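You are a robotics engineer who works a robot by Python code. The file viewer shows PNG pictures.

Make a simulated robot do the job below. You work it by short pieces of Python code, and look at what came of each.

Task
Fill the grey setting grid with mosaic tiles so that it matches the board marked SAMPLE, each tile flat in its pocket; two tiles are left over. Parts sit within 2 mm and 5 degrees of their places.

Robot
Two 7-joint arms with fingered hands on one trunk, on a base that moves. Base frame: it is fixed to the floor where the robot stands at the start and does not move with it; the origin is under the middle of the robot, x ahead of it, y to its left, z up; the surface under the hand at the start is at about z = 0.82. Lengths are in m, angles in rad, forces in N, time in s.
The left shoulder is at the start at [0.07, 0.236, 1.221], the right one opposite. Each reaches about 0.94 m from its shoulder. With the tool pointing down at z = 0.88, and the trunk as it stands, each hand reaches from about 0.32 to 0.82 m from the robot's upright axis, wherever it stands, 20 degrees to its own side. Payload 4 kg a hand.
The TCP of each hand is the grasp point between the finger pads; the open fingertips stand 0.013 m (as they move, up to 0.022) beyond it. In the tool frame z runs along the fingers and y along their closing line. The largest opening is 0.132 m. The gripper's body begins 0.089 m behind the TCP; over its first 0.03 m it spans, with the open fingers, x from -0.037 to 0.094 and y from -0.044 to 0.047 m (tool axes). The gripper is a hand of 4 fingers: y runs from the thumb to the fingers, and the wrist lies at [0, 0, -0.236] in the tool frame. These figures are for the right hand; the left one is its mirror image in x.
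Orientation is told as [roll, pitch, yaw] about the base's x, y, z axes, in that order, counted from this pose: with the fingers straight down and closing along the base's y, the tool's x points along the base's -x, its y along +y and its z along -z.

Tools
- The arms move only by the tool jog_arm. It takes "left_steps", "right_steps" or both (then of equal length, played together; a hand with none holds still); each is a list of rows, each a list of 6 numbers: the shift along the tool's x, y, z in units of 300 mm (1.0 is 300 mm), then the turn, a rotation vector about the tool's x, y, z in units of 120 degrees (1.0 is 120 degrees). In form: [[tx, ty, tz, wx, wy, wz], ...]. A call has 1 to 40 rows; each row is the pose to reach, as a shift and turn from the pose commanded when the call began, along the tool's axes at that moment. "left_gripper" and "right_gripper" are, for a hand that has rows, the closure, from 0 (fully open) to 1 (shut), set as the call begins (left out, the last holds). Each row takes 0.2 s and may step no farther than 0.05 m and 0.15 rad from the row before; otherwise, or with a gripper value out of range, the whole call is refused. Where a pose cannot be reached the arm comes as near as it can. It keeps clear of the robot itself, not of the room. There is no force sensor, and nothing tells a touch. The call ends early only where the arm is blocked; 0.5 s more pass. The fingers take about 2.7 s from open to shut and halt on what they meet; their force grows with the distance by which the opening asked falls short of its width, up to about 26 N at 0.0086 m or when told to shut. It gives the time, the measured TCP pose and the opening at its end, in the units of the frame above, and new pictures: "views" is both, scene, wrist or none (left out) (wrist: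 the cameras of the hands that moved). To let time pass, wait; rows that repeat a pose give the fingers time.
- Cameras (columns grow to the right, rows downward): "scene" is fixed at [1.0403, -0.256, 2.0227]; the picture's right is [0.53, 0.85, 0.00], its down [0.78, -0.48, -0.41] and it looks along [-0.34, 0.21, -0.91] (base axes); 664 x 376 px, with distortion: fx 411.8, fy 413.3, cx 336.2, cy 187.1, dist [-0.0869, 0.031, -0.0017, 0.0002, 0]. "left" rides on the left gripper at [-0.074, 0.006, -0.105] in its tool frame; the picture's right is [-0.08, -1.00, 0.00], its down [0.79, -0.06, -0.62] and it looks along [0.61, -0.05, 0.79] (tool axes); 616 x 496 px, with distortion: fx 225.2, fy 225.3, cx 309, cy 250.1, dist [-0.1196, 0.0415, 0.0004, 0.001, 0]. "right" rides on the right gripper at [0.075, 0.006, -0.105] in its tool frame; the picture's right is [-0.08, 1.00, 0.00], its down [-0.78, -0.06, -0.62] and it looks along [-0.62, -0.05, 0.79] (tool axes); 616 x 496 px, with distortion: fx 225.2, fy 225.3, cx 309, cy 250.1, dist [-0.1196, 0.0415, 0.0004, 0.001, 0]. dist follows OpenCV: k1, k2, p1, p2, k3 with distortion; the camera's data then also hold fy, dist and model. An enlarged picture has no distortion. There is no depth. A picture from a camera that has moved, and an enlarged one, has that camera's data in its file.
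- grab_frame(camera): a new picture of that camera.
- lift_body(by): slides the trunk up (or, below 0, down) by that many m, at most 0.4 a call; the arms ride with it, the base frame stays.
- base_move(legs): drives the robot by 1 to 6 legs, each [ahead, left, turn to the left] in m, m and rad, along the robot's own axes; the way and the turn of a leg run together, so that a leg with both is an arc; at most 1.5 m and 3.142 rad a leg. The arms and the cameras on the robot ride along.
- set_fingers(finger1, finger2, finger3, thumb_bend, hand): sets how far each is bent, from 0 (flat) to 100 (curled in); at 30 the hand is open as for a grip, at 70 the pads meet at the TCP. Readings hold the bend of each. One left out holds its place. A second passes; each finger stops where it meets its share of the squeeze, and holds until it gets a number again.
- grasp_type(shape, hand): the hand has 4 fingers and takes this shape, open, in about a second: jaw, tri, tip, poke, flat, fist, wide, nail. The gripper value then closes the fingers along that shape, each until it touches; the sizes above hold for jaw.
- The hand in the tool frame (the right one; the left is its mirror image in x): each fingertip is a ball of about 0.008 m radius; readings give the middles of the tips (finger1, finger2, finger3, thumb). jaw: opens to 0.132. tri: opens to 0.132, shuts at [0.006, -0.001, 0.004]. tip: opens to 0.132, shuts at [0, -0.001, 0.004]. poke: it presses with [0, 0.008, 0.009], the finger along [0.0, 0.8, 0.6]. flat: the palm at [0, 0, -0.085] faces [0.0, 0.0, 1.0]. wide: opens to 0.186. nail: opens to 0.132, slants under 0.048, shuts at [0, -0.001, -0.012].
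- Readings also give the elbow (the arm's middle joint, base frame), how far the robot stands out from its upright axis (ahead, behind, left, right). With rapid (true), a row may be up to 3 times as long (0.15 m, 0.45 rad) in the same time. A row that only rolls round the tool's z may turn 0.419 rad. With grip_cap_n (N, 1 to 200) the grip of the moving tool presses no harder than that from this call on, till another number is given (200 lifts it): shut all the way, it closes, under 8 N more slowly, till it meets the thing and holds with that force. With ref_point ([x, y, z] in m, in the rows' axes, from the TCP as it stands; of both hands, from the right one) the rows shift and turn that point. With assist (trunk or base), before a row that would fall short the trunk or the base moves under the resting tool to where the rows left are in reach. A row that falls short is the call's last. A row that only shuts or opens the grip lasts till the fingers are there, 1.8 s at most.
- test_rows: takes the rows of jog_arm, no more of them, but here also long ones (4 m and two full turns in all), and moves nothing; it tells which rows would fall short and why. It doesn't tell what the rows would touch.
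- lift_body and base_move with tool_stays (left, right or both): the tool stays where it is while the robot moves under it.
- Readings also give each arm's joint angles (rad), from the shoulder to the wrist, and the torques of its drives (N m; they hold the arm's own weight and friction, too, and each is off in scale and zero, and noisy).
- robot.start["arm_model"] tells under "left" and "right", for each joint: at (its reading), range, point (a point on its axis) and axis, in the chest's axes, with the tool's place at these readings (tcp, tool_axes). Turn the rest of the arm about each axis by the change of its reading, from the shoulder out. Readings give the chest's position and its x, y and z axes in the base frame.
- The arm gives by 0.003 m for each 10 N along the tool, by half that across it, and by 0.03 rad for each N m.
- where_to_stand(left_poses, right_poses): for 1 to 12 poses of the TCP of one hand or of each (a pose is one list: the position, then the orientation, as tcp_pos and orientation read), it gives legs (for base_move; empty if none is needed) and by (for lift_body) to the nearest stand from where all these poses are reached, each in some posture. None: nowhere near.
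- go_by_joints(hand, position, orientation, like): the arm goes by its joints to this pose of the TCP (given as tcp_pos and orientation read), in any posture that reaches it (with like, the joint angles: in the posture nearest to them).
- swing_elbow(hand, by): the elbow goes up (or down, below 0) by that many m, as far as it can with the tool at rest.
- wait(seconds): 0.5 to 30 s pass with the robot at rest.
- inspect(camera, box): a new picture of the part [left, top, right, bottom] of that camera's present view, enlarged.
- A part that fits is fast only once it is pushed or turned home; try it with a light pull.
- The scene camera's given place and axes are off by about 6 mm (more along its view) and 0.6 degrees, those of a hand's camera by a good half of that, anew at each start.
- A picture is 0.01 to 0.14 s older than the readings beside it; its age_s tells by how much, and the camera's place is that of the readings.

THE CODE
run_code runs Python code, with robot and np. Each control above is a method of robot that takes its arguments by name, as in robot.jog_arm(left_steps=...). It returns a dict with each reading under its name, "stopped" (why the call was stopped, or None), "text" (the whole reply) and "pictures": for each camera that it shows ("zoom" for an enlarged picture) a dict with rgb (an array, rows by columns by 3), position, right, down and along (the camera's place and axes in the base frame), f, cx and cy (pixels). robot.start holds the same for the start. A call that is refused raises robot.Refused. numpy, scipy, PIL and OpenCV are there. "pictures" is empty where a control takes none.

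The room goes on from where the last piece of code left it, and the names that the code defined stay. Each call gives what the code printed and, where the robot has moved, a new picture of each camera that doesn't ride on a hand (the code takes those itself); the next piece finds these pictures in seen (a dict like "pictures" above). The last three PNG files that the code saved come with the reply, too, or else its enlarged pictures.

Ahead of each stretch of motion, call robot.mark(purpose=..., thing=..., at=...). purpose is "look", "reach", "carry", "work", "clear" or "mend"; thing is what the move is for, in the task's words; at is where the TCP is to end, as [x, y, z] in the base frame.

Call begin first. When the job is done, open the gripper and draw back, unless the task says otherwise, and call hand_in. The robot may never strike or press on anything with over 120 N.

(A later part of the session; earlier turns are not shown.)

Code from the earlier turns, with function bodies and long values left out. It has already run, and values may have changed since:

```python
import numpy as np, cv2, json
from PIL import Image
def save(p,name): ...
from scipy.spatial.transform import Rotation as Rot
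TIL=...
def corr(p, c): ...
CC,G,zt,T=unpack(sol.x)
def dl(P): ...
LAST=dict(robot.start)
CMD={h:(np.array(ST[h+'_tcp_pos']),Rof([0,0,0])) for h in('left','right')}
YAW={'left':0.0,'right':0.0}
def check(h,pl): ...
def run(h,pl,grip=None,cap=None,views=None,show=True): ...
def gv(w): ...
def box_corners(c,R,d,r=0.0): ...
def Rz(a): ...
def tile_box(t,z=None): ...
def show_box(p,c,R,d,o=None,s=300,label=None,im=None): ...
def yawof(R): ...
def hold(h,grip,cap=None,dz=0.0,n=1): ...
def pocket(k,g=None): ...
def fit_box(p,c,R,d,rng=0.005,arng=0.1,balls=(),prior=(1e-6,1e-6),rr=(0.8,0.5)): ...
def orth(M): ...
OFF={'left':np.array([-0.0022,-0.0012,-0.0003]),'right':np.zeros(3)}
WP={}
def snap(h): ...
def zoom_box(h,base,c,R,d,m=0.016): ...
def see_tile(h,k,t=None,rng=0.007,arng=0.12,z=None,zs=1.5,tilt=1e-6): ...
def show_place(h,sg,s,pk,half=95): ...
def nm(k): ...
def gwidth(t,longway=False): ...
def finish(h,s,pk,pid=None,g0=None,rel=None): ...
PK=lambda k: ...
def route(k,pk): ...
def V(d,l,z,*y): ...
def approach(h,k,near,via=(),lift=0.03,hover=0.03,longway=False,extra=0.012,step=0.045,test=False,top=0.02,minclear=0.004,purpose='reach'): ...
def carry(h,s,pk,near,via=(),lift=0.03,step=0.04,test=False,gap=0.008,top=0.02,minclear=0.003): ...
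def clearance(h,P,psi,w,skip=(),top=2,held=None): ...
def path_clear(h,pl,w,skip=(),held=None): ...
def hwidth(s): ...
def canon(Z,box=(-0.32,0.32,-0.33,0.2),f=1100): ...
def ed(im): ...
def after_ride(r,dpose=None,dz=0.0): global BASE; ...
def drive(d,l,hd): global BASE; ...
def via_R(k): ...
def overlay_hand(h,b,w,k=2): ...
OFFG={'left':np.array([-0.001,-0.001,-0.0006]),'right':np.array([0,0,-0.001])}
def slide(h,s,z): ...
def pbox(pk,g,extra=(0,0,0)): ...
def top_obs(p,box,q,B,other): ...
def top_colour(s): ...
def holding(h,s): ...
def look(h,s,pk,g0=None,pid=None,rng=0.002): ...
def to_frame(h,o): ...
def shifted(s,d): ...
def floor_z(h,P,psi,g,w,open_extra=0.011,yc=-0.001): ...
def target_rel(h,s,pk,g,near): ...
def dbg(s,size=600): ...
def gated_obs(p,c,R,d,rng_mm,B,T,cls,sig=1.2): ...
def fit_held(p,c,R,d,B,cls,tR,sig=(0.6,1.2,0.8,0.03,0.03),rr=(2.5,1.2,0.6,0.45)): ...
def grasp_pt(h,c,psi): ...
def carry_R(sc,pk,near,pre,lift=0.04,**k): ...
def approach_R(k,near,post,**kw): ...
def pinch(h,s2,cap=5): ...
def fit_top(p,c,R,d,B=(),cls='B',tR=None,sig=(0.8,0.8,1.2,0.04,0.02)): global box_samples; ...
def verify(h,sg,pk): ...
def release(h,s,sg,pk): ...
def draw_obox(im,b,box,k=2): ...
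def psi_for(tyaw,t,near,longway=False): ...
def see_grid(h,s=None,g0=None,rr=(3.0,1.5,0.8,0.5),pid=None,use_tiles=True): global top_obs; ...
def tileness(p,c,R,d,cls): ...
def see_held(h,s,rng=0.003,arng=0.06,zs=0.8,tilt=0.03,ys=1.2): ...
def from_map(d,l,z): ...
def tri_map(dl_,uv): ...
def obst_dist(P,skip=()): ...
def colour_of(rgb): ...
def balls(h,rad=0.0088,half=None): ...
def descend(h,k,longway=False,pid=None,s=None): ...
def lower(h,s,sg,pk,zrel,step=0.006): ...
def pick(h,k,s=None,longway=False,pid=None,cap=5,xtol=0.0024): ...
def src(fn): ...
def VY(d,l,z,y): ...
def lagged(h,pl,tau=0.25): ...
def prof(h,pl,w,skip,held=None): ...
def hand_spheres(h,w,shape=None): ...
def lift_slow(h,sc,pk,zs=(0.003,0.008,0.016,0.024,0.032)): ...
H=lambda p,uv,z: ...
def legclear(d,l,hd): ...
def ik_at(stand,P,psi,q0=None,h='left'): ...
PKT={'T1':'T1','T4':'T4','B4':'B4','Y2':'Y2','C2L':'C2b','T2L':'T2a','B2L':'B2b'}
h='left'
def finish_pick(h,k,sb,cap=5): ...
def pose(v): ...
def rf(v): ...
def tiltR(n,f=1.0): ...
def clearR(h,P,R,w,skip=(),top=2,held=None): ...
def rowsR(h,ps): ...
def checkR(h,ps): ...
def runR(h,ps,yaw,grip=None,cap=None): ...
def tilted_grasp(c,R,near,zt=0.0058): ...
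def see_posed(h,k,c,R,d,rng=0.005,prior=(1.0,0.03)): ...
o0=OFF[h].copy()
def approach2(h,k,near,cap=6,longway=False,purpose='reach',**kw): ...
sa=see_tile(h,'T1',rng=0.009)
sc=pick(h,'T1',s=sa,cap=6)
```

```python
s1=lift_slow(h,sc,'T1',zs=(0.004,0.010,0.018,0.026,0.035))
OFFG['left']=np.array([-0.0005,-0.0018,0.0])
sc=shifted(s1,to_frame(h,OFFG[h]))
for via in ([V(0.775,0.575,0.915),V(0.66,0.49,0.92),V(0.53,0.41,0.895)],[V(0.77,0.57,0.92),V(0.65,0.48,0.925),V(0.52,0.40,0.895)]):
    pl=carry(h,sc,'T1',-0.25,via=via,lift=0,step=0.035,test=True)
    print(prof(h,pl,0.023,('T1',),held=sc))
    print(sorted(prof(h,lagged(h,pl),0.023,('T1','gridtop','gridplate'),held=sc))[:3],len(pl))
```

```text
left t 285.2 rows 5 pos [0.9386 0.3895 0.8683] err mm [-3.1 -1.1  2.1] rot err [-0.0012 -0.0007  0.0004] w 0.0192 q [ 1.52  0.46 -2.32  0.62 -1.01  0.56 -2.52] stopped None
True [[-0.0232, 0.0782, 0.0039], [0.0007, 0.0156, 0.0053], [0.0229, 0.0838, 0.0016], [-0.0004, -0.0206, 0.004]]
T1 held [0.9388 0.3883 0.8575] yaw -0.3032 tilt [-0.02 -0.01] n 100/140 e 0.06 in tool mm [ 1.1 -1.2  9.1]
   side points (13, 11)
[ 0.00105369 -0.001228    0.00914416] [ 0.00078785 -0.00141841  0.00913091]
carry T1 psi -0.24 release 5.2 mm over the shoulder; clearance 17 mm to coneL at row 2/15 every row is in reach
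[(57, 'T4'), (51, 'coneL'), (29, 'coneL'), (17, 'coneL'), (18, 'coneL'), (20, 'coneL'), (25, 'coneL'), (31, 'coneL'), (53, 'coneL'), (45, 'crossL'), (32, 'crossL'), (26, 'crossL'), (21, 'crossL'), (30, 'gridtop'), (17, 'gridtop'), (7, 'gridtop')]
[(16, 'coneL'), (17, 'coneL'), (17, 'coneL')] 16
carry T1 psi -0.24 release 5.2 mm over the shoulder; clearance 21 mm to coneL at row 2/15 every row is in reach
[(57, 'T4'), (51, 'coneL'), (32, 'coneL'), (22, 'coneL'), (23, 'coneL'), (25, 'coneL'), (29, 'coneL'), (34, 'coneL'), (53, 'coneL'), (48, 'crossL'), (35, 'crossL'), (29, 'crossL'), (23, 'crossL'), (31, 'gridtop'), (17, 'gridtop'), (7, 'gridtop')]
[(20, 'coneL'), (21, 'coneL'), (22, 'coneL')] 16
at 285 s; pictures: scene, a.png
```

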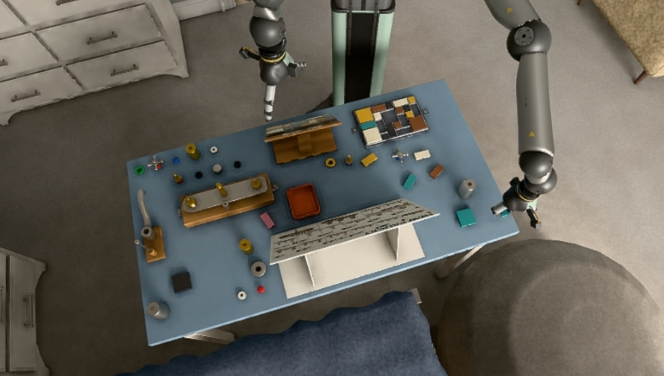

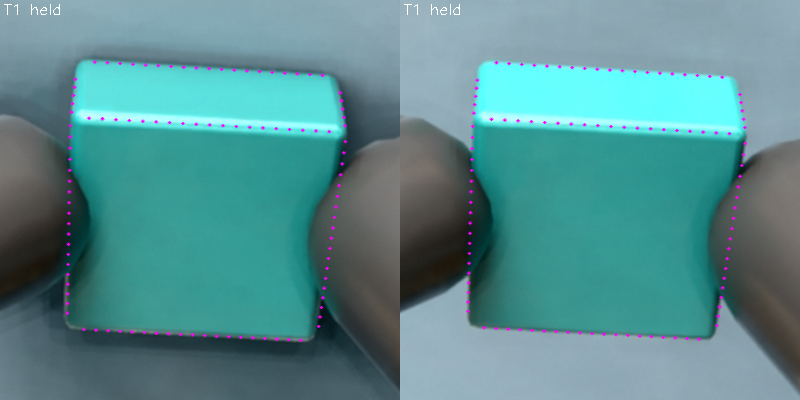

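```python
carry(h,sc,'T1',-0.25,via=[V(0.77,0.57,0.92),V(0.65,0.48,0.925),V(0.52,0.40,0.895)],lift=0,step=0.035)
sd,sg,v,worst=look(h,sc,'T1',rng=0.003)
print(v,worst,sg['g']-G,sg['e'],sg['n'],np.round(sd['locR'],3))
Image.fromarray(np.hstack([show_place(h,sg,sd,'T1',110),dbg(sd,500)])).save('a.png')
```

```text
carry T1 psi -0.24 release 5.2 mm over the shoulder; clearance 21 mm to coneL at row 2/15 every row is in reach
left t 289.4 rows 16 pos [0.5257 0.2375 0.8603] err mm [ 0.2 -3.7  2.5] rot err [-0.0034  0.0029  0.0052] w 0.0191 q [ 1.5   0.38 -2.    1.96 -1.17 -0.23 -1.27] stopped None
T1 held [0.5238 0.2384 0.8484] yaw -0.2374 tilt [-0.021 -0.015] n 103/140 e 0.09 in tool mm [ 0.9 -1.3  9.4]
   side points (14, 11)
   depth by size/by x: used 9.3 (x says 9.2) colour [ 43 138 133]
grid [ 0.4797  0.2932 -0.2404  0.027   0.8283] vs G mm [-1.6  2.1 -2.3] dyaw 0.0077 tilt [0.0052 0.001 ] n walls 79 tiles 152 e 0.085
tile off pocket: d 1.91 l -2.20 mm, yaw 0.17 deg, underside above wall shoulder 15.3 mm
[ 1.91115305 -2.19828216 20.27451725] 2.221715293667963 [-0.00155128  0.00214938  0.00765663  0.         -0.00225039] 0.0847380316779075 231 [[-1.     0.001  0.019]
 [ 0.001  1.    -0.023]
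 [-0.019 -0.023 -1.   ]]
at 289 s; pictures: scene, a.png
```

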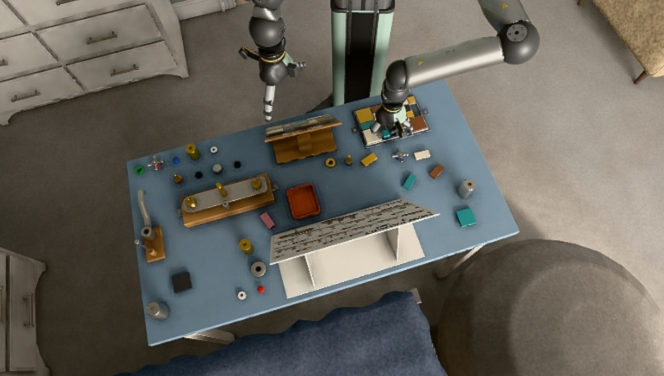

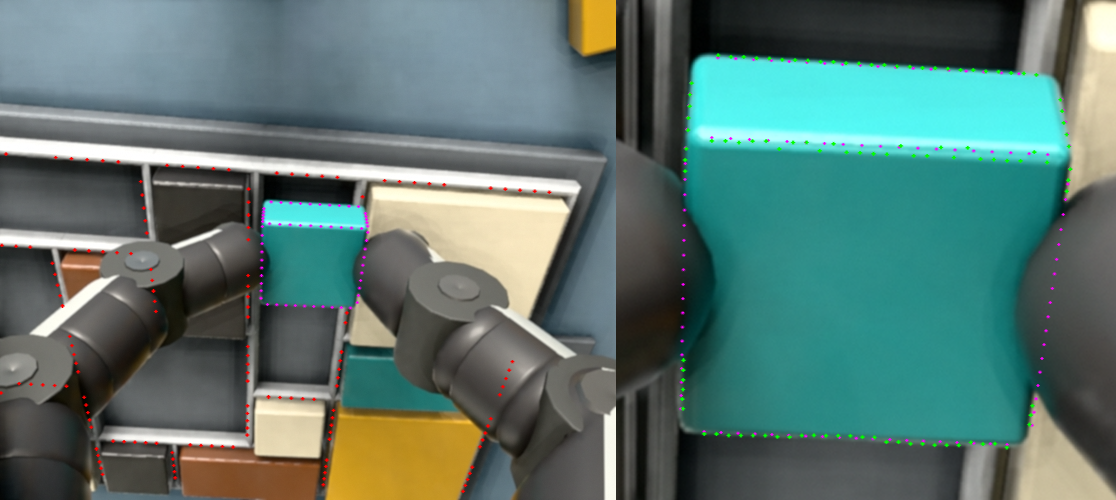

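```python
ok,sf,sg,q=finish(h,sd,'T1',g0=sg['g'])
print(ok)
if q is not None: Image.fromarray(q['im']).save('b.png')
```

```text
T1 held [0.5238 0.2384 0.8484] yaw -0.2383 tilt [-0.018 -0.021] n 103/140 e 0.07 in tool mm [ 0.9 -1.3  9.4]
   side points (14, 11)
   depth by size/by x: used 9.3 (x says 9.2) colour [ 40 133 129]
grid [ 0.4797  0.2932 -0.241   0.027   0.8283] vs G mm [-1.5  2.1 -2.2] dyaw 0.007 tilt [0.0052 0.001 ] n walls 73 tiles 147 e 0.085
tile off pocket: d 1.93 l -2.14 mm, yaw 0.16 deg, underside above wall shoulder 15.3 mm
left t 290.5 rows 4 pos [0.5249 0.2391 0.8511] err mm [ 0.4 -4.2  3.5] rot err [-0.0058  0.0014  0.004 ] w 0.0191 q [ 1.48  0.38 -2.01  1.95 -1.15 -0.25 -1.28] stopped None
T1 held [0.5229 0.2405 0.8383] yaw -0.2419 tilt [-0.013 -0.021] n 103/140 e 0.08 in tool mm [ 0.9 -1.3  9.3]
   side points (14, 11)
   depth by size/by x: used 9.2 (x says 9.1) colour [ 44 144 138]
grid [ 0.4806  0.2928 -0.2451  0.027   0.8282] vs G mm [-0.7  1.8 -2.4] dyaw 0.0029 tilt [0.0033 0.0013] n walls 76 tiles 161 e 0.097
tile off pocket: d -0.29 l 0.04 mm, yaw 0.18 deg, underside above wall shoulder 5.3 mm
left t 293.3 rows 1 pos [0.5247 0.2405 0.8514] err mm [ 0.2 -2.8  3.8] rot err [-0.0056  0.0024  0.008 ] w 0.0356 q [ 1.48  0.38 -2.01  1.95 -1.15 -0.25 -1.28] stopped None
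T1 in T1 [0.5225 0.2411 0.8299] yaw -0.2351 tilt [-0.018 -0.036] n 65/78 e 0.09 in tool mm [ 1.4 -0.7 17.7]
tile off pocket: d -0.88 l 0.52 mm, yaw 0.57 deg, underside above wall shoulder -3.3 mm
   if flat on the floor: d -1.59 l 0.47 colour T
True
at 293 s; pictures: scene, a.png, b.png
```

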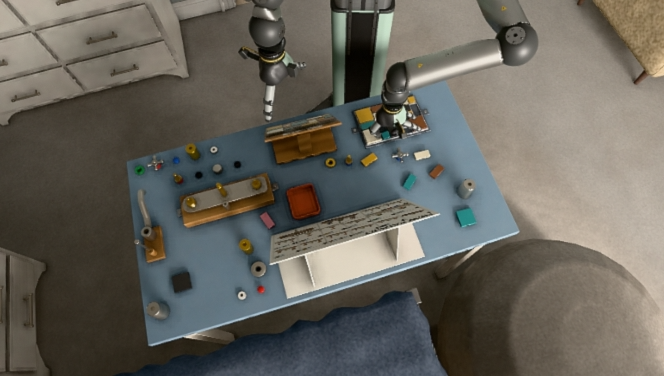

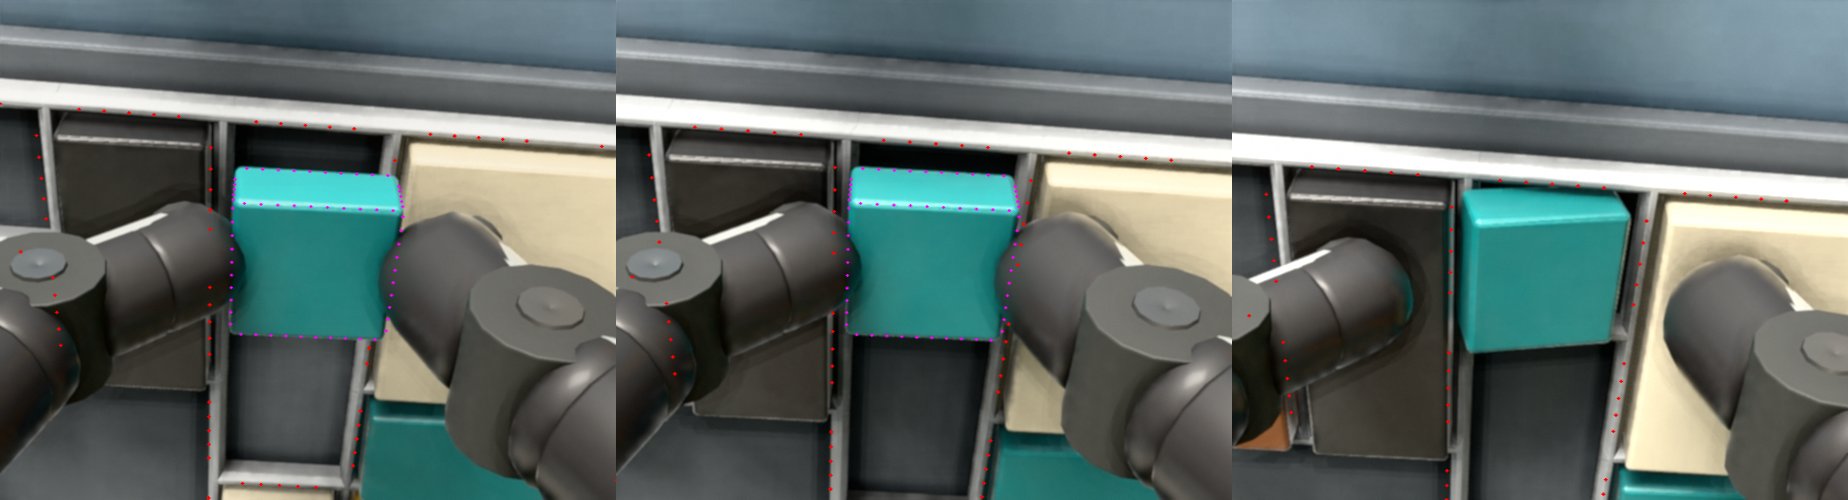

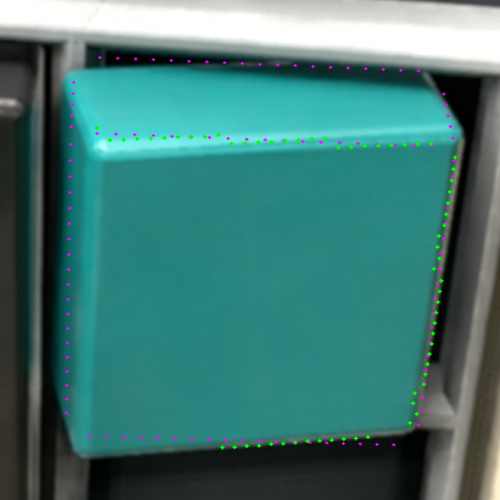

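```python
base=snap(h); g=sg['g']; c,R,d1=pbox('T1',g); Z=zoom_box(h,base,c,R,d1,0.03); p=corr(Z,CC[h]); save(Z,'b.png')
best=None
for tl in (0.15,0.25,0.32):
    ax=Rz(g[2])@[1,0,0]; R0_=Rot.from_rotvec(ax*tl).as_matrix()@R; c0=c+[0,0,0.003]
    c2,R2,o,e,sc_=fit_box(p,c0,R0_,d1,0.003,0.08,balls(h),prior=(1.0,0.1),rr=(1.5,1.0,0.6,0.5))
    print(tl,np.round(Rz(-g[2])@(c2-pocket('T1',g))*1e3,2),'normal',np.round(Rz(-g[2])@R2[:,2],3),'yaw',round(yawof(R2)-g[2],3),e,len(o['S']),o['n'])
    if best is None or e/len(o['S'])<best[0]: best=(e/len(o['S']),c2,R2,o)
_,c2,R2,o=best
print(np.round((box_corners(c2,R2,d1)-pocket('T1',g))@Rz(g[2])*1e3,1))
Image.fromarray(show_box(p,c2,R2,d1,o,s=700)).save('a.png')
```

```text
0.15 [2.32 1.43 7.35] normal [-0.092 -0.219  0.971] yaw -0.017 0.060671502969533976 99 105
0.25 [2.25 1.42 7.23] normal [-0.089 -0.226  0.97 ] yaw -0.018 0.07046292625488465 100 105
0.32 [2.25 1.41 7.23] normal [-0.088 -0.227  0.97 ] yaw -0.019 0.07239215694765039 100 105
[[ 13.3  11.4  15.7]
 [ -9.6  11.8  13.7]
 [ -9.6 -10.7   8.6]
 [ 13.4 -11.1  10.7]
 [ 14.2  13.6   6.1]
 [ -8.7  13.9   4. ]
 [ -8.7  -8.5  -1. ]
 [ 14.3  -8.9   1. ]]
at 293 s; pictures: b.png, a.png
```

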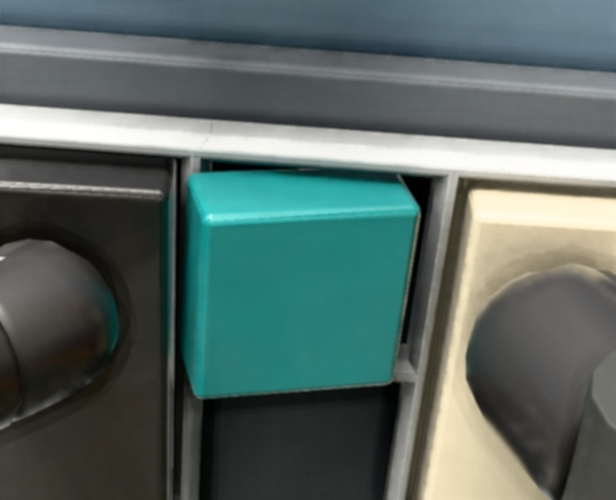

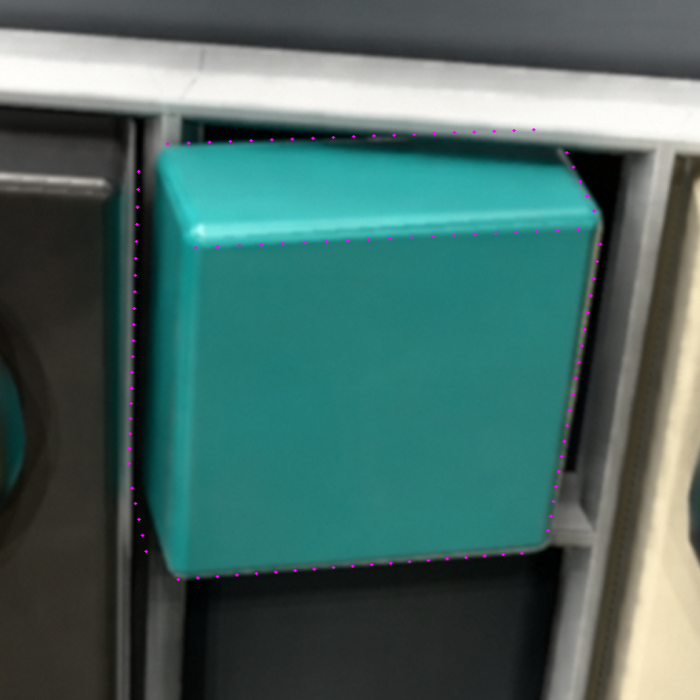

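```python
robot.mark(purpose='mend',thing=nm('T1'),at=[float(a) for a in WP[h][0]])
r=hold(h,gv(0.015),cap=4,n=3); print(r['left_fingertips'])
base=snap(h); Z=zoom_box(h,base,c,R,d1,0.03); save(Z,'b.png')
sg2=see_grid(h,None,g0=sg['g']); q=verify(h,sg2,'T1'); Image.fromarray(q['im']).save('a.png')
```

```text
left t 295.1 rows 3 pos [0.5245 0.2409 0.8509] err mm [-0.  -2.4  3.3] rot err [-0.0034  0.0029  0.005 ] w 0.0152 q [ 1.48  0.38 -2.01  1.95 -1.15 -0.25 -1.28] stopped None
[[-0.0226, 0.1027, -0.0131], [0.0003, 0.015, 0.0055], [0.0233, 0.1003, -0.0101], [-0.0003, -0.0168, 0.0027]]
grid [ 0.4809  0.2916 -0.2448  0.027   0.8288] vs G mm [-0.4  0.6 -1.8] dyaw 0.0032 tilt [ 0.0021 -0.0003] n walls 87 tiles 215 e 0.096
T1 in T1 [0.5226 0.2385 0.8291] yaw -0.2427 tilt [ 0.024 -0.01 ] n 65/104 e 0.07 in tool mm [ 0.6 -3.2 18.5]
tile off pocket: d -0.73 l -0.91 mm, yaw 0.12 deg, underside above wall shoulder -4.7 mm
   if flat on the floor: d -0.56 l -0.89 colour T
at 295 s; pictures: scene, b.png, a.png
```

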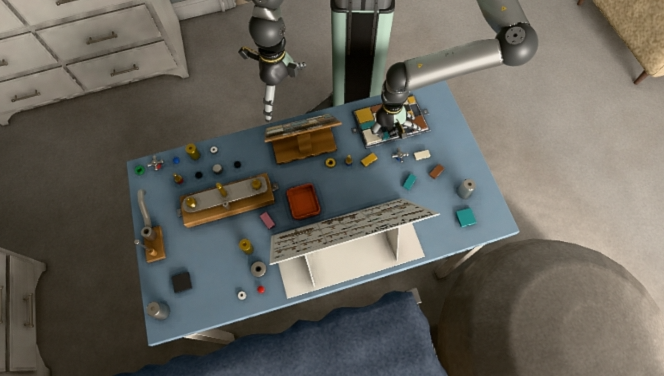

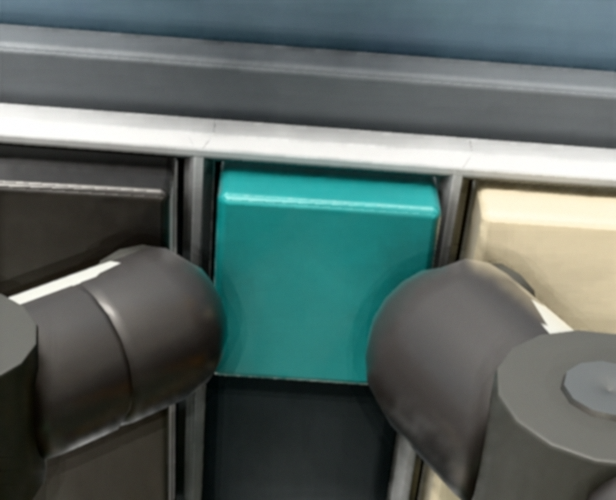

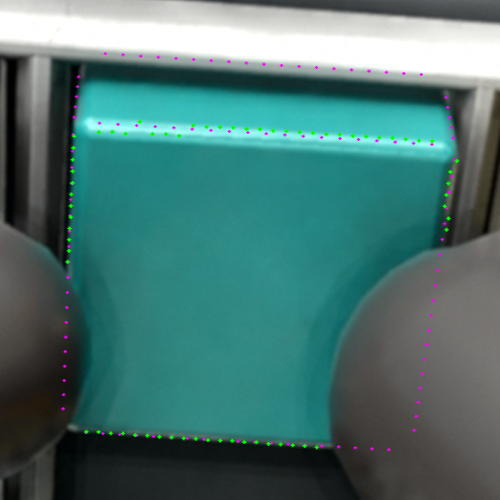

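```python
_fz=floor_z
def floor_z(*a,**k): return _fz(*a,**k)+0.0011
for k in ['Y2','C2L','B2L','T2L','T4']:
    t=TIL[k]; print('==',k,np.round(t,3),np.round(dl(np.array(t[:2])),3))
    for lw in ((False,True) if t[3]!=t[4] else (False,)):
        seenp=set()
        for near in np.arange(-2.2,3.6,0.4):
            psi=round(psi_for(t[2],t,near,lw),3)
            if psi in seenp or psi<-1.6 or psi>3.6: continue
            seenp.add(psi); P=grasp_pt('left',tile_box(t)[0],psi)
            print('  lw',lw,'psi',round(psi,2),[(round(v*1e3),n_) for v,n_ in clearance('left',P,psi,gwidth(t,lw)+0.012,skip=(k,),top=3)])
    for psi in(-1.82,-0.25,1.32,2.89):
        P=pocket(PKT[k],G); P[2]=0.851; print('  place',psi,[(round(v*1e3),n_) for v,n_ in clearance('left',P,psi,0.035 if k!='T4' else 0.062,skip=(k,'gridtop','gridplate'),top=1)],end='')
    print()
```

```text
== Y2 [ 0.567  0.147 -1.477  2.     1.   ] [0.513 0.283]
  lw False psi -1.48 [(13, 'gridplate'), (18, 'gridtop'), (27, 'crossL')]
  lw False psi 1.66 [(0, 'gridplate'), (6, 'gridtop'), (24, 'sbase')]
  lw True psi 0.09 [(-11, 'crossL'), (-8, 'gridtop'), (-7, 'gridplate')]
  lw True psi 3.24 [(0, 'bvalve'), (19, 'gridplate'), (19, 'yring')]
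  place -1.82 [(-8, 'crossL')]  place -0.25 [(49, 'crossL')]  place 1.32 [(33, 'crossL')]  place 2.89 [(33, 'crossL')]
== C2L [ 0.642  0.305 -1.849  2.     1.   ] [0.547 0.454]
  lw False psi 1.29 [(-8, 'gridtop'), (-7, 'gridplate'), (24, 'B2L')]
  lw True psi -0.28 [(-12, 'crossL'), (35, 'B2L'), (45, 'T2L')]
  lw True psi 2.86 [(-12, 'crossL'), (29, 'T2L'), (36, 'B2L')]
  place -1.82 [(14, 'crossL')]  place -0.25 [(90, 'crossL')]  place 1.32 [(67, 'crossL')]  place 2.89 [(67, 'crossL')]
== B2L [ 0.716  0.311 -1.302  2.     1.   ] [0.617 0.478]
  lw False psi -1.3 [(-11, 'coneL'), (21, 'C2L'), (39, 'T4')]
  lw False psi 1.84 [(-8, 'C2L'), (-7, 'crossL'), (13, 'coneL')]
  lw True psi 0.27 [(28, 'T2L'), (37, 'coneL'), (43, 'C2L')]
  lw True psi 3.41 [(-3, 'T2L'), (38, 'sheet'), (39, 'shbase')]
  place -1.82 [(-1, 'crossL')]  place -0.25 [(79, 'sample')]  place 1.32 [(50, 'crossL')]  place 2.89 [(43, 'sample')]
== T2L [ 0.7    0.215 -1.093  2.     1.   ] [0.625 0.382]
  lw False psi -1.09 [(24, 'B2L'), (24, 'crossL'), (26, 'sheet')]
  lw False psi 2.05 [(-4, 'crossL'), (22, 'Y2'), (45, 'B2L')]
  lw True psi 0.48 [(-7, 'C2L'), (10, 'sheet'), (11, 'shbase')]
  place -1.82 [(55, 'C2L')]  place -0.25 [(130, 'crossL')]  place 1.32 [(107, 'C2L')]  place 2.89 [(97, 'crossL')]
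== T4 [ 0.889  0.295 -0.299  2.     2.   ] [0.788 0.506]
  lw False psi -0.3 [(32, 'coneL'), (103, 'shbase'), (107, 'sheet')]
  lw False psi 1.27 [(-13, 'coneL'), (46, 'B2L'), (97, 'T2L')]
  lw False psi 2.84 [(38, 'coneL'), (57, 'shbase'), (82, 'sheet')]
  place -1.82 [(19, 'crossL')]  place -0.25 [(101, 'crossL')]  place 1.32 [(65, 'crossL')]  place 2.89 [(81, 'sample')]
at 295 s; pictures: none, as the robot has not moved
```

```python
o0=OFF[h].copy(); to_frame(h,np.array([-0.002,-0.0015,0.0015]))
for via in ([V(0.53,0.39,0.895),V(0.66,0.45,0.925),V(0.765,0.495,0.92)],):
    pl=approach(h,'T4',-0.3,via=via,lift=0.025,step=0.045,test=True)
    print(prof(h,pl,0.062,('T4',)))
    print(sorted(prof(h,lagged(h,pl),0.062,('T4','gridtop','gridplate')))[:4],len(pl))
to_frame(h,o0)
```

```text
approach T4 psi -0.3 clearance 22 mm to gridtop at row 1/13 every row is in reach
[(10, 'gridtop'), (23, 'gridtop'), (34, 'crossL'), (29, 'crossL'), (38, 'crossL'), (56, 'crossL'), (33, 'coneL'), (26, 'coneL'), (25, 'coneL'), (25, 'coneL'), (37, 'coneL'), (46, 'coneL'), (46, 'coneL')]
[(20, 'coneL'), (21, 'coneL'), (24, 'coneL'), (24, 'coneL')] 13
at 295 s; pictures: scene
```

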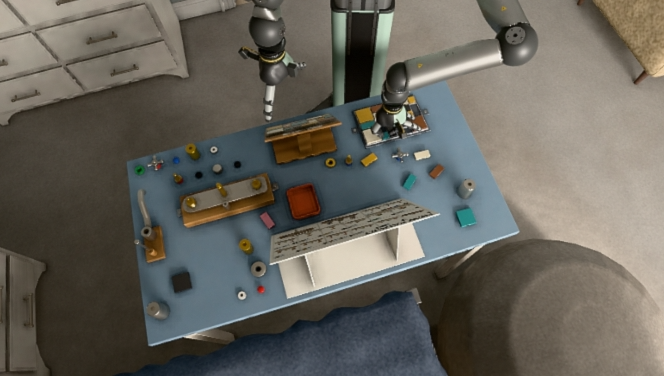

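```python
to_frame(h,np.array([-0.002,-0.0015,0.0015]))
approach2(h,'T4',-0.3,cap=8,via=[V(0.53,0.39,0.895),V(0.66,0.45,0.925),V(0.765,0.495,0.92)],lift=0.025,step=0.045)
sa=see_tile(h,'T4',rng=0.009); Image.fromarray(np.hstack([cv2.resize(sa['base']['rgb'].astype(np.uint8),(621,500)),dbg(sa,500)])).save('a.png')
print(LAST['left_joint torques'])
```

```text
approach T4 psi -0.3 clearance 22 mm to gridtop at row 1/13 every row is in reach
left t 298.8 rows 13 pos [0.8921 0.2957 0.8639] err mm [ 0.4 -1.7  3.2] rot err [-0.0016  0.0015  0.0047] w 0.061 q [ 1.52  0.38 -2.21  0.75 -1.05  0.42 -2.36] stopped None
T4 lying [0.8862 0.2946 0.8235] yaw -0.3008 tilt [-0.  0.] n 129/165 e 0.05 in tool mm [ 3.  -2.1 38.7]
[24.19, -0.25, 4.12, -2.76, -0.15, 0.11, -0.06]
at 299 s; pictures: scene, a.png
```

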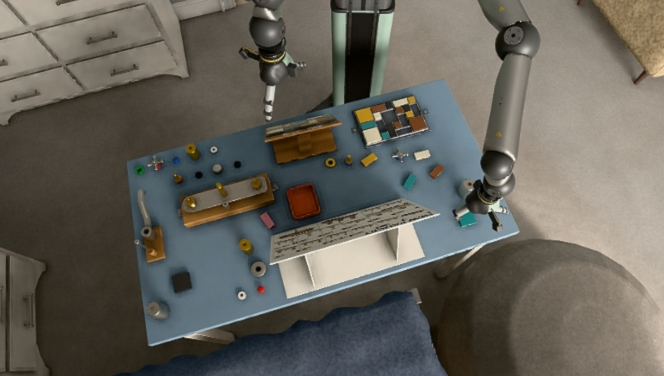

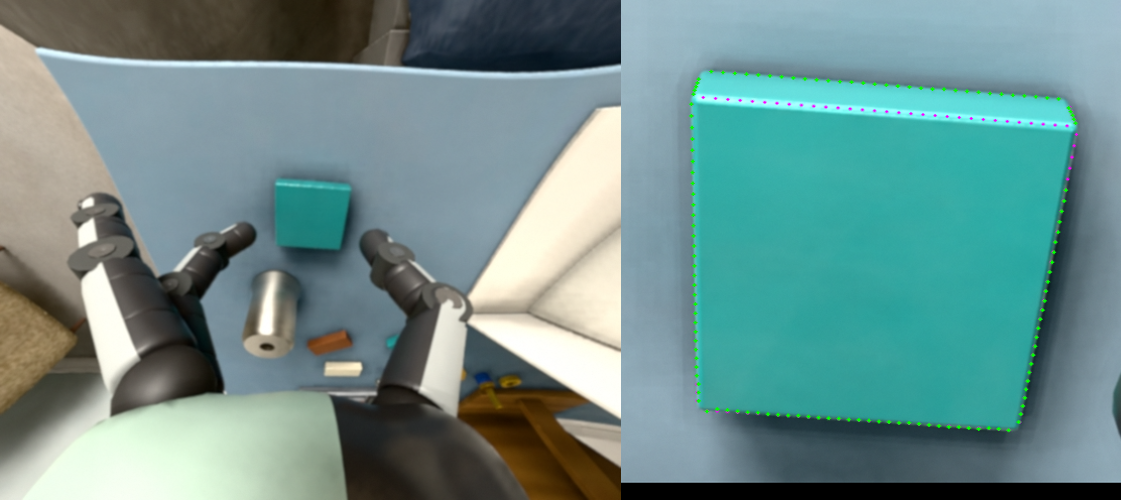

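```python
sa,sb=descend(h,'T4',s=sa)
print(LAST['left_joint torques'],LAST['left_fingertips'])
Image.fromarray(dbg(sb,600)).save('a.png')
```

```text
left t 300.0 rows 5 pos [0.8891 0.2946 0.8345] err mm [-0.2 -2.5  5.2] rot err [ 0.0013 -0.0025  0.0104] w 0.0615 q [ 1.45  0.32 -2.23  0.65 -1.    0.45 -2.36] stopped None
T4 lying [0.8855 0.2956 0.8219] yaw -0.2985 tilt [0. 0.] n 134/165 e 0.05 in tool mm [ 1.8 -0.5  8.9]
   TCP height by the readings 0.8343
[21.1, -0.36, 3.17, -1.81, 0.14, 0.31, -0.1] [[-0.0226, 0.1027, -0.0131], [-0.0003, 0.0396, 0.0052], [0.0226, 0.1016, -0.0125], [0.0005, -0.0403, 0.004]]
at 300 s; pictures: scene, a.png
```

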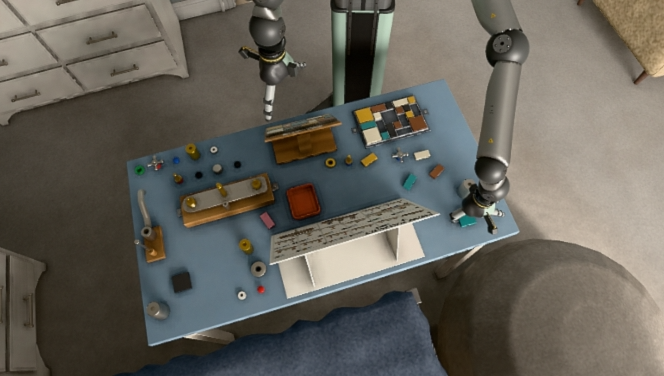

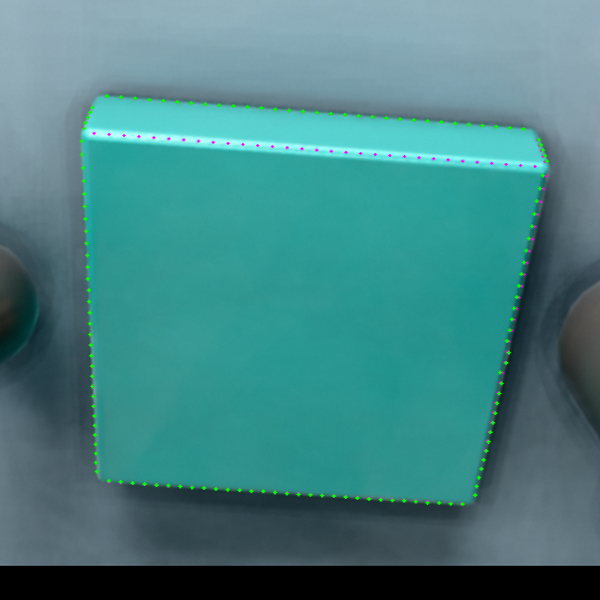

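```python
r=runR(h,[(CMD[h][0]+CMD[h][1]@np.array([0.0008,0,0]),CMD[h][1])]*4,YAW[h],grip=gv(0.042),cap=9); print(r['left_fingertips'],r['left_bend'])
s=dict(sb); s['loc']=np.array([0.0012,0.0,sb['loc'][2]])
sc=see_held(h,s,rng=0.004,zs=0.5,tilt=0.015,ys=3); print(holding(h,sc),np.round(sc['locR'],3)); sc['xref']=sc['loc'][0]
assert holding(h,sc) and sc['loc'][2]<0.0095
s1=lift_slow(h,sc,'T4',zs=(0.003,0.007,0.013,0.02,0.025)); print(np.round(s1['locR'],3))
Image.fromarray(np.hstack([dbg(sc,600),dbg(s1,600)])).save('a.png')
```

```text
left t 301.3 rows 4 pos [0.8884 0.2938 0.835 ] err mm [-0.1 -3.5  5.7] rot err [-0.0012 -0.0038  0.0084] w 0.0493 q [ 1.46  0.34 -2.22  0.67 -1.    0.44 -2.36] stopped None
[[-0.0226, 0.1027, -0.0131], [-0.0005, 0.0338, 0.0047], [0.0226, 0.1016, -0.0125], [0.0005, -0.0334, 0.003]] [1.0, 55.0, 2.0, 56.0]
T4 held [0.8859 0.2968 0.8222] yaw -0.2973 tilt [-0.003  0.008] n 179/220 e 0.03 in tool mm [0.9 0.8 8.6]
   side points (34, 32)
True [[-1.    -0.004  0.002]
 [-0.004  1.     0.006]
 [-0.002  0.006 -1.   ]]
left t 302.9 rows 5 pos [0.8888 0.2958 0.8562] err mm [ 0.3 -1.5  1.9] rot err [-0.0023  0.0028  0.0034] w 0.0455 q [ 1.51  0.37 -2.21  0.76 -1.04  0.42 -2.36] stopped None
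True [[-0.0231, 0.0885, -0.0011], [0.0002, 0.0323, 0.0055], [0.0234, 0.0798, 0.0025], [0.0003, -0.0315, 0.003]]
T4 held [0.8859 0.2968 0.8469] yaw -0.3008 tilt [-0.01  -0.004] n 181/220 e 0.03 in tool mm [0.9 0.8 9. ]
   side points (34, 34)
[0.00093773 0.00081435 0.00898549] [0.00093415 0.00083683 0.00862341]
[[-1.    -0.001  0.009]
 [-0.001  1.    -0.008]
 [-0.009 -0.008 -1.   ]]
at 303 s; pictures: scene, a.png
```

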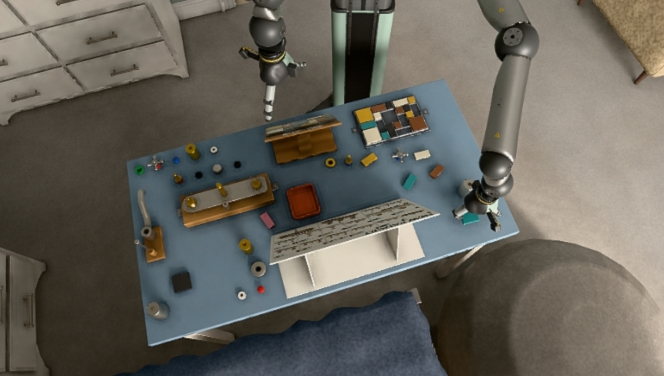

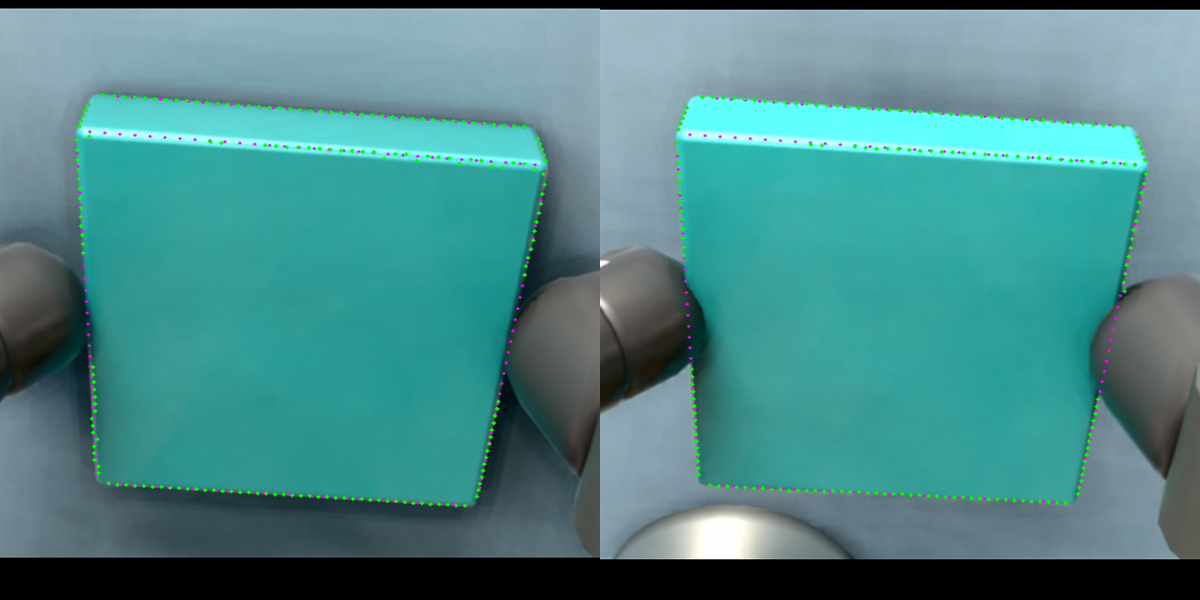

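```python
OFFG['left']=np.array([-0.0005,-0.003,0.002])
sc=shifted(s1,to_frame(h,OFFG[h]))
for via in ([V(0.775,0.485,0.915),V(0.68,0.44,0.92),V(0.52,0.425,0.89)],[V(0.78,0.49,0.912),V(0.70,0.445,0.918),V(0.62,0.435,0.912),V(0.50,0.42,0.885)]):
    pl=carry(h,sc,'T4',-0.25,via=via,lift=0,step=0.03,top=0.012,test=True)
    print(prof(h,pl,0.05,('T4',),held=sc))
    print(sorted(prof(h,lagged(h,pl),0.05,('T4','gridtop','gridplate'),held=sc))[:3],len(pl))
```

```text
carry T4 psi -0.25 release 6.1 mm over the shoulder; clearance 18 mm to coneL at row 2/17 every row is in reach
[(30, 'coneL'), (27, 'coneL'), (23, 'coneL'), (19, 'coneL'), (20, 'coneL'), (21, 'coneL'), (20, 'coneL'), (34, 'coneL'), (43, 'crossL'), (33, 'crossL'), (28, 'crossL'), (23, 'crossL'), (19, 'crossL'), (31, 'gridtop'), (27, 'gridtop'), (23, 'gridtop'), (17, 'gridtop'), (8, 'gridtop')]
[(16, 'coneL'), (17, 'coneL'), (18, 'coneL')] 18
carry T4 psi -0.25 release 6.1 mm over the shoulder; clearance 16 mm to coneL at row 2/17 every row is in reach
[(31, 'coneL'), (29, 'coneL'), (21, 'coneL'), (17, 'coneL'), (19, 'coneL'), (19, 'coneL'), (19, 'coneL'), (35, 'coneL'), (45, 'crossL'), (34, 'crossL'), (28, 'crossL'), (22, 'crossL'), (17, 'crossL'), (29, 'gridtop'), (26, 'gridtop'), (23, 'gridtop'), (17, 'gridtop'), (8, 'gridtop')]
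[(15, 'coneL'), (16, 'coneL'), (17, 'coneL')] 18
at 303 s; pictures: scene
```

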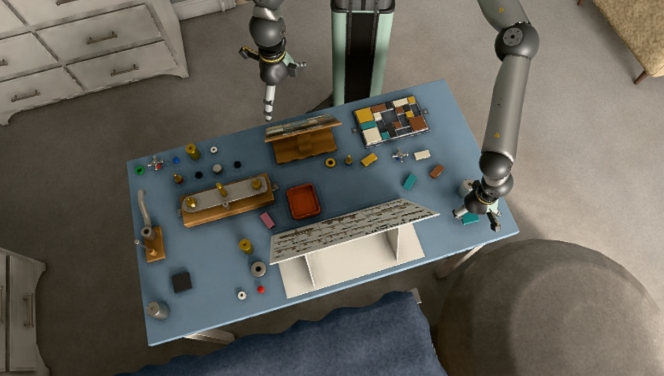

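```python
carry(h,sc,'T4',-0.25,via=[V(0.775,0.485,0.917),V(0.68,0.44,0.921),V(0.52,0.425,0.892)],lift=0,step=0.03,top=0.012)
sd,sg,v,worst=look(h,sc,'T4',rng=0.003)
print(v,worst,sg['g']-G,sg['e'],sg['n'],np.round(sd['locR'],3))
Image.fromarray(np.hstack([show_place(h,sg,sd,'T4',130),dbg(sd,500)])).save('a.png')
```

```text
carry T4 psi -0.25 release 6.1 mm over the shoulder; clearance 18 mm to gridtop at row 15/17 every row is in reach
left t 307.2 rows 18 pos [0.4672 0.2939 0.8578] err mm [-2.2 -2.4  1.2] rot err [-0.0029  0.0007  0.0016] w 0.0455 q [ 1.45  0.41 -2.03  2.19 -1.2  -0.38 -1.09] stopped None
T4 held [0.4683 0.2943 0.8495] yaw -0.2498 tilt [-0.003 -0.005] n 186/220 e 0.06 in tool mm [0.8 0.8 9.1]
   side points (34, 34)
   depth by size/by x: used 9.2 (x says 9.2) colour [ 53 150 145]
grid [ 0.4823  0.2909 -0.2471  0.027   0.8311] vs G mm [ 1.  -0.1  0.5] dyaw 0.001 tilt [0.0021 0.0001] n walls 78 tiles 224 e 0.032
tile off pocket: d -0.97 l -0.19 mm, yaw -0.16 deg, underside above wall shoulder 13.3 mm
[-0.96923059 -0.19491177 18.28936111] 1.0167921375791582 [ 1.01387562e-03 -9.15072064e-05  9.56792007e-04  0.00000000e+00
  5.48022474e-04] 0.032076421980436726 302 [[-1.    -0.001  0.002]
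 [-0.001  1.    -0.008]
 [-0.002 -0.008 -1.   ]]
at 307 s; pictures: scene, a.png
```

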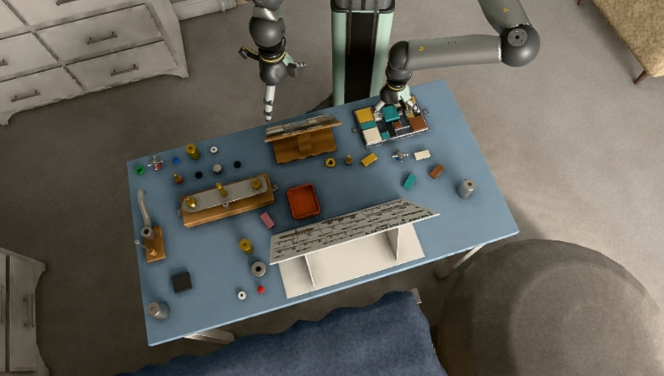

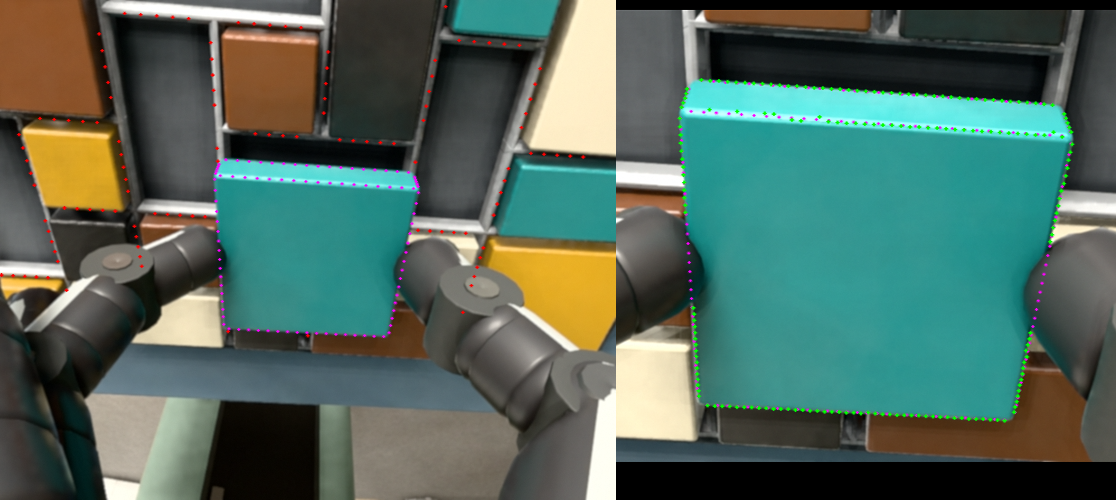

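```python
ok,sf,sg,q=finish(h,sd,'T4',g0=sg['g'])
print(ok)
if q is not None: Image.fromarray(q['im']).save('b.png')
```

```text
T4 held [0.4682 0.2943 0.8495] yaw -0.2494 tilt [-0.002 -0.005] n 193/220 e 0.05 in tool mm [0.8 0.8 9.1]
   side points (34, 33)
   depth by size/by x: used 9.2 (x says 9.3) colour [ 47 135 130]
grid [ 0.4823  0.2909 -0.247   0.027   0.8311] vs G mm [ 1.  -0.1  0.5] dyaw 0.001 tilt [0.0021 0.0004] n walls 80 tiles 227 e 0.038
tile off pocket: d -0.97 l -0.21 mm, yaw -0.14 deg, underside above wall shoulder 13.3 mm
left t 308.7 rows 3 pos [0.4692 0.2925 0.8513] err mm [-1.  -3.8  2.2] rot err [-0.0034 -0.0012 -0.0008] w 0.0455 q [ 1.44  0.41 -2.04  2.17 -1.19 -0.4  -1.11] stopped None
T4 held [0.469  0.2942 0.842 ] yaw -0.2468 tilt [-0.003  0.   ] n 185/220 e 0.06 in tool mm [0.9 0.7 9.1]
   side points (34, 34)
   depth by size/by x: used 9.2 (x says 9.2) colour [ 52 149 144]
grid [ 0.4807  0.2914 -0.2467  0.027   0.8319] vs G mm [-0.6  0.4  1.3] dyaw 0.0013 tilt [ 0.0021 -0.0004] n walls 77 tiles 197 e 0.035
tile off pocket: d 1.45 l -0.16 mm, yaw -0.01 deg, underside above wall shoulder 5.1 mm
left t 309.3 rows 1 pos [0.468  0.2946 0.8502] err mm [-0.8 -2.2  0.3] rot err [-0.0034 -0.0012 -0.0009] w 0.0455 q [ 1.44  0.4  -2.04  2.17 -1.19 -0.4  -1.1 ] stopped None
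T4 held [0.4676 0.2948 0.8426] yaw -0.2473 tilt [ 0.001 -0.002] n 189/220 e 0.07 in tool mm [0.9 0.8 9.3]
   side points (34, 29)
   depth by size/by x: used 9.3 (x says 9.3) colour [ 51 147 142]
grid [ 0.4808  0.2911 -0.2472  0.027   0.8318] vs G mm [-0.4  0.1  1.2] dyaw 0.0008 tilt [ 0.0013 -0.0002] n walls 77 tiles 236 e 0.042
tile off pocket: d -0.22 l 0.35 mm, yaw -0.00 deg, underside above wall shoulder 5.9 mm
left t 310.8 rows 1 pos [0.468  0.2946 0.8504] err mm [-0.8 -2.2  0.5] rot err [-0.0034 -0.0012 -0.0009] w 0.0615 q [ 1.44  0.4  -2.04  2.17 -1.19 -0.4  -1.1 ] stopped None
T4 in T4 [0.4674 0.2944 0.8323] yaw -0.2529 tilt [ 0.009 -0.004] n 168/168 e 0.03 in tool mm [ 1.1  0.4 19.6]
tile off pocket: d -0.32 l -0.03 mm, yaw -0.33 deg, underside above wall shoulder -4.5 mm
   if flat on the floor: d -0.28 l -0.03 colour T
True
at 311 s; pictures: scene, a.png, b.png
```

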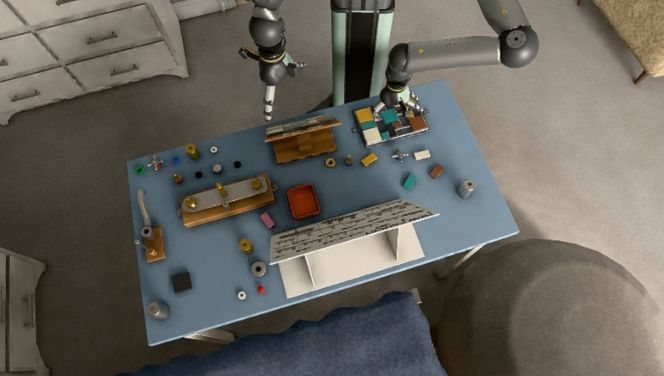

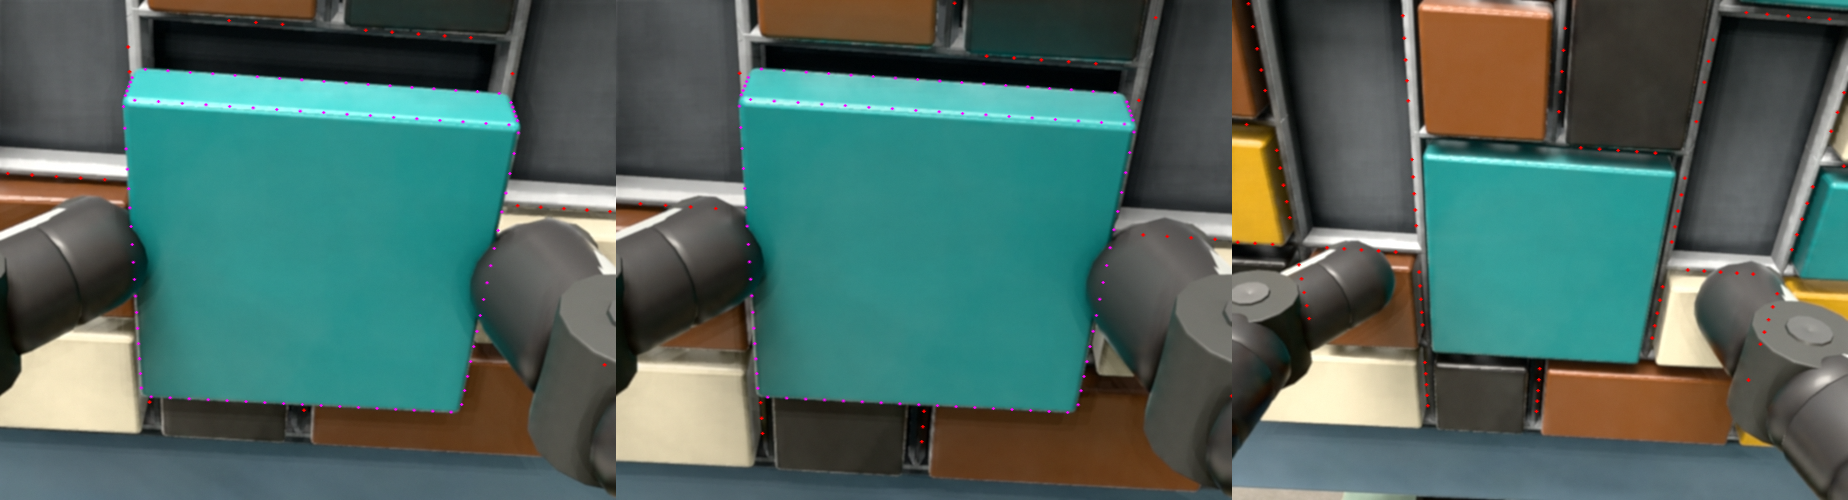

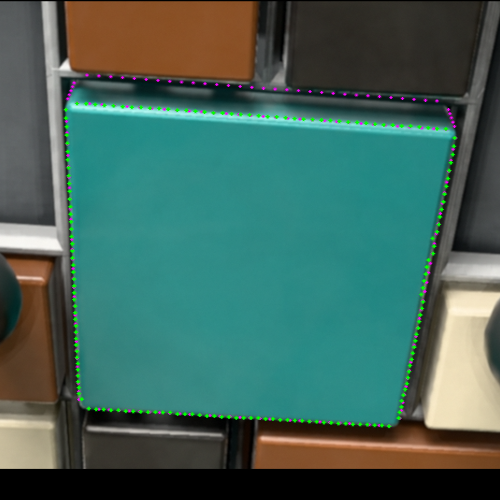

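```python
to_frame(h,np.array([-0.002,-0.0015,0.0015]))
via=[V(0.50,0.40,0.893),V(0.58,0.39,0.893)]
pl=approach(h,'T2L',-1.09,via=via,lift=0.025,step=0.045,test=True)
print(prof(h,pl,0.035,('T2L',)))
m=sorted(prof(h,lagged(h,pl),0.045,('T2L','gridtop','gridplate')))[:4]; print(m,len(pl))
assert m[0][0]>10
approach2(h,'T2L',-1.09,cap=6,via=via,lift=0.025,step=0.045)
sa=see_tile(h,'T2L',rng=0.009); Image.fromarray(np.hstack([cv2.resize(sa['base']['rgb'].astype(np.uint8),(621,500)),dbg(sa,500)])).save('a.png')
print(LAST['left_joint torques'])
```

```text
approach T2L psi -1.09 clearance 24 mm to gridtop at row 1/10 every row is in reach
[(12, 'gridtop'), (25, 'gridtop'), (33, 'gridtop'), (38, 'gridtop'), (34, 'crossL'), (28, 'crossL'), (28, 'crossL'), (30, 'crossL'), (38, 'crossL'), (34, 'B2L')]
[(25, 'crossL'), (25, 'crossL'), (26, 'crossL'), (27, 'crossL')] 10
approach T2L psi -1.09 clearance 24 mm to gridtop at row 1/10 every row is in reach
left t 313.3 rows 10 pos [0.7044 0.2149 0.8603] err mm [ 0.5 -1.8 -0.4] rot err [-0.0031 -0.0005  0.0027] w 0.0341 q [ 1.59  0.4  -2.11  1.46 -1.04  0.07 -2.59] stopped None
T2L lying [0.6964 0.2154 0.8268] yaw -1.0971 tilt [-0.  0.] n 113/129 e 0.09 in tool mm [ 2.7 -4.7 35.3]
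[21.73, -0.18, 7.09, 0.47, 0.0, -0.02, 0.02]
at 313 s; pictures: scene, a.png
```

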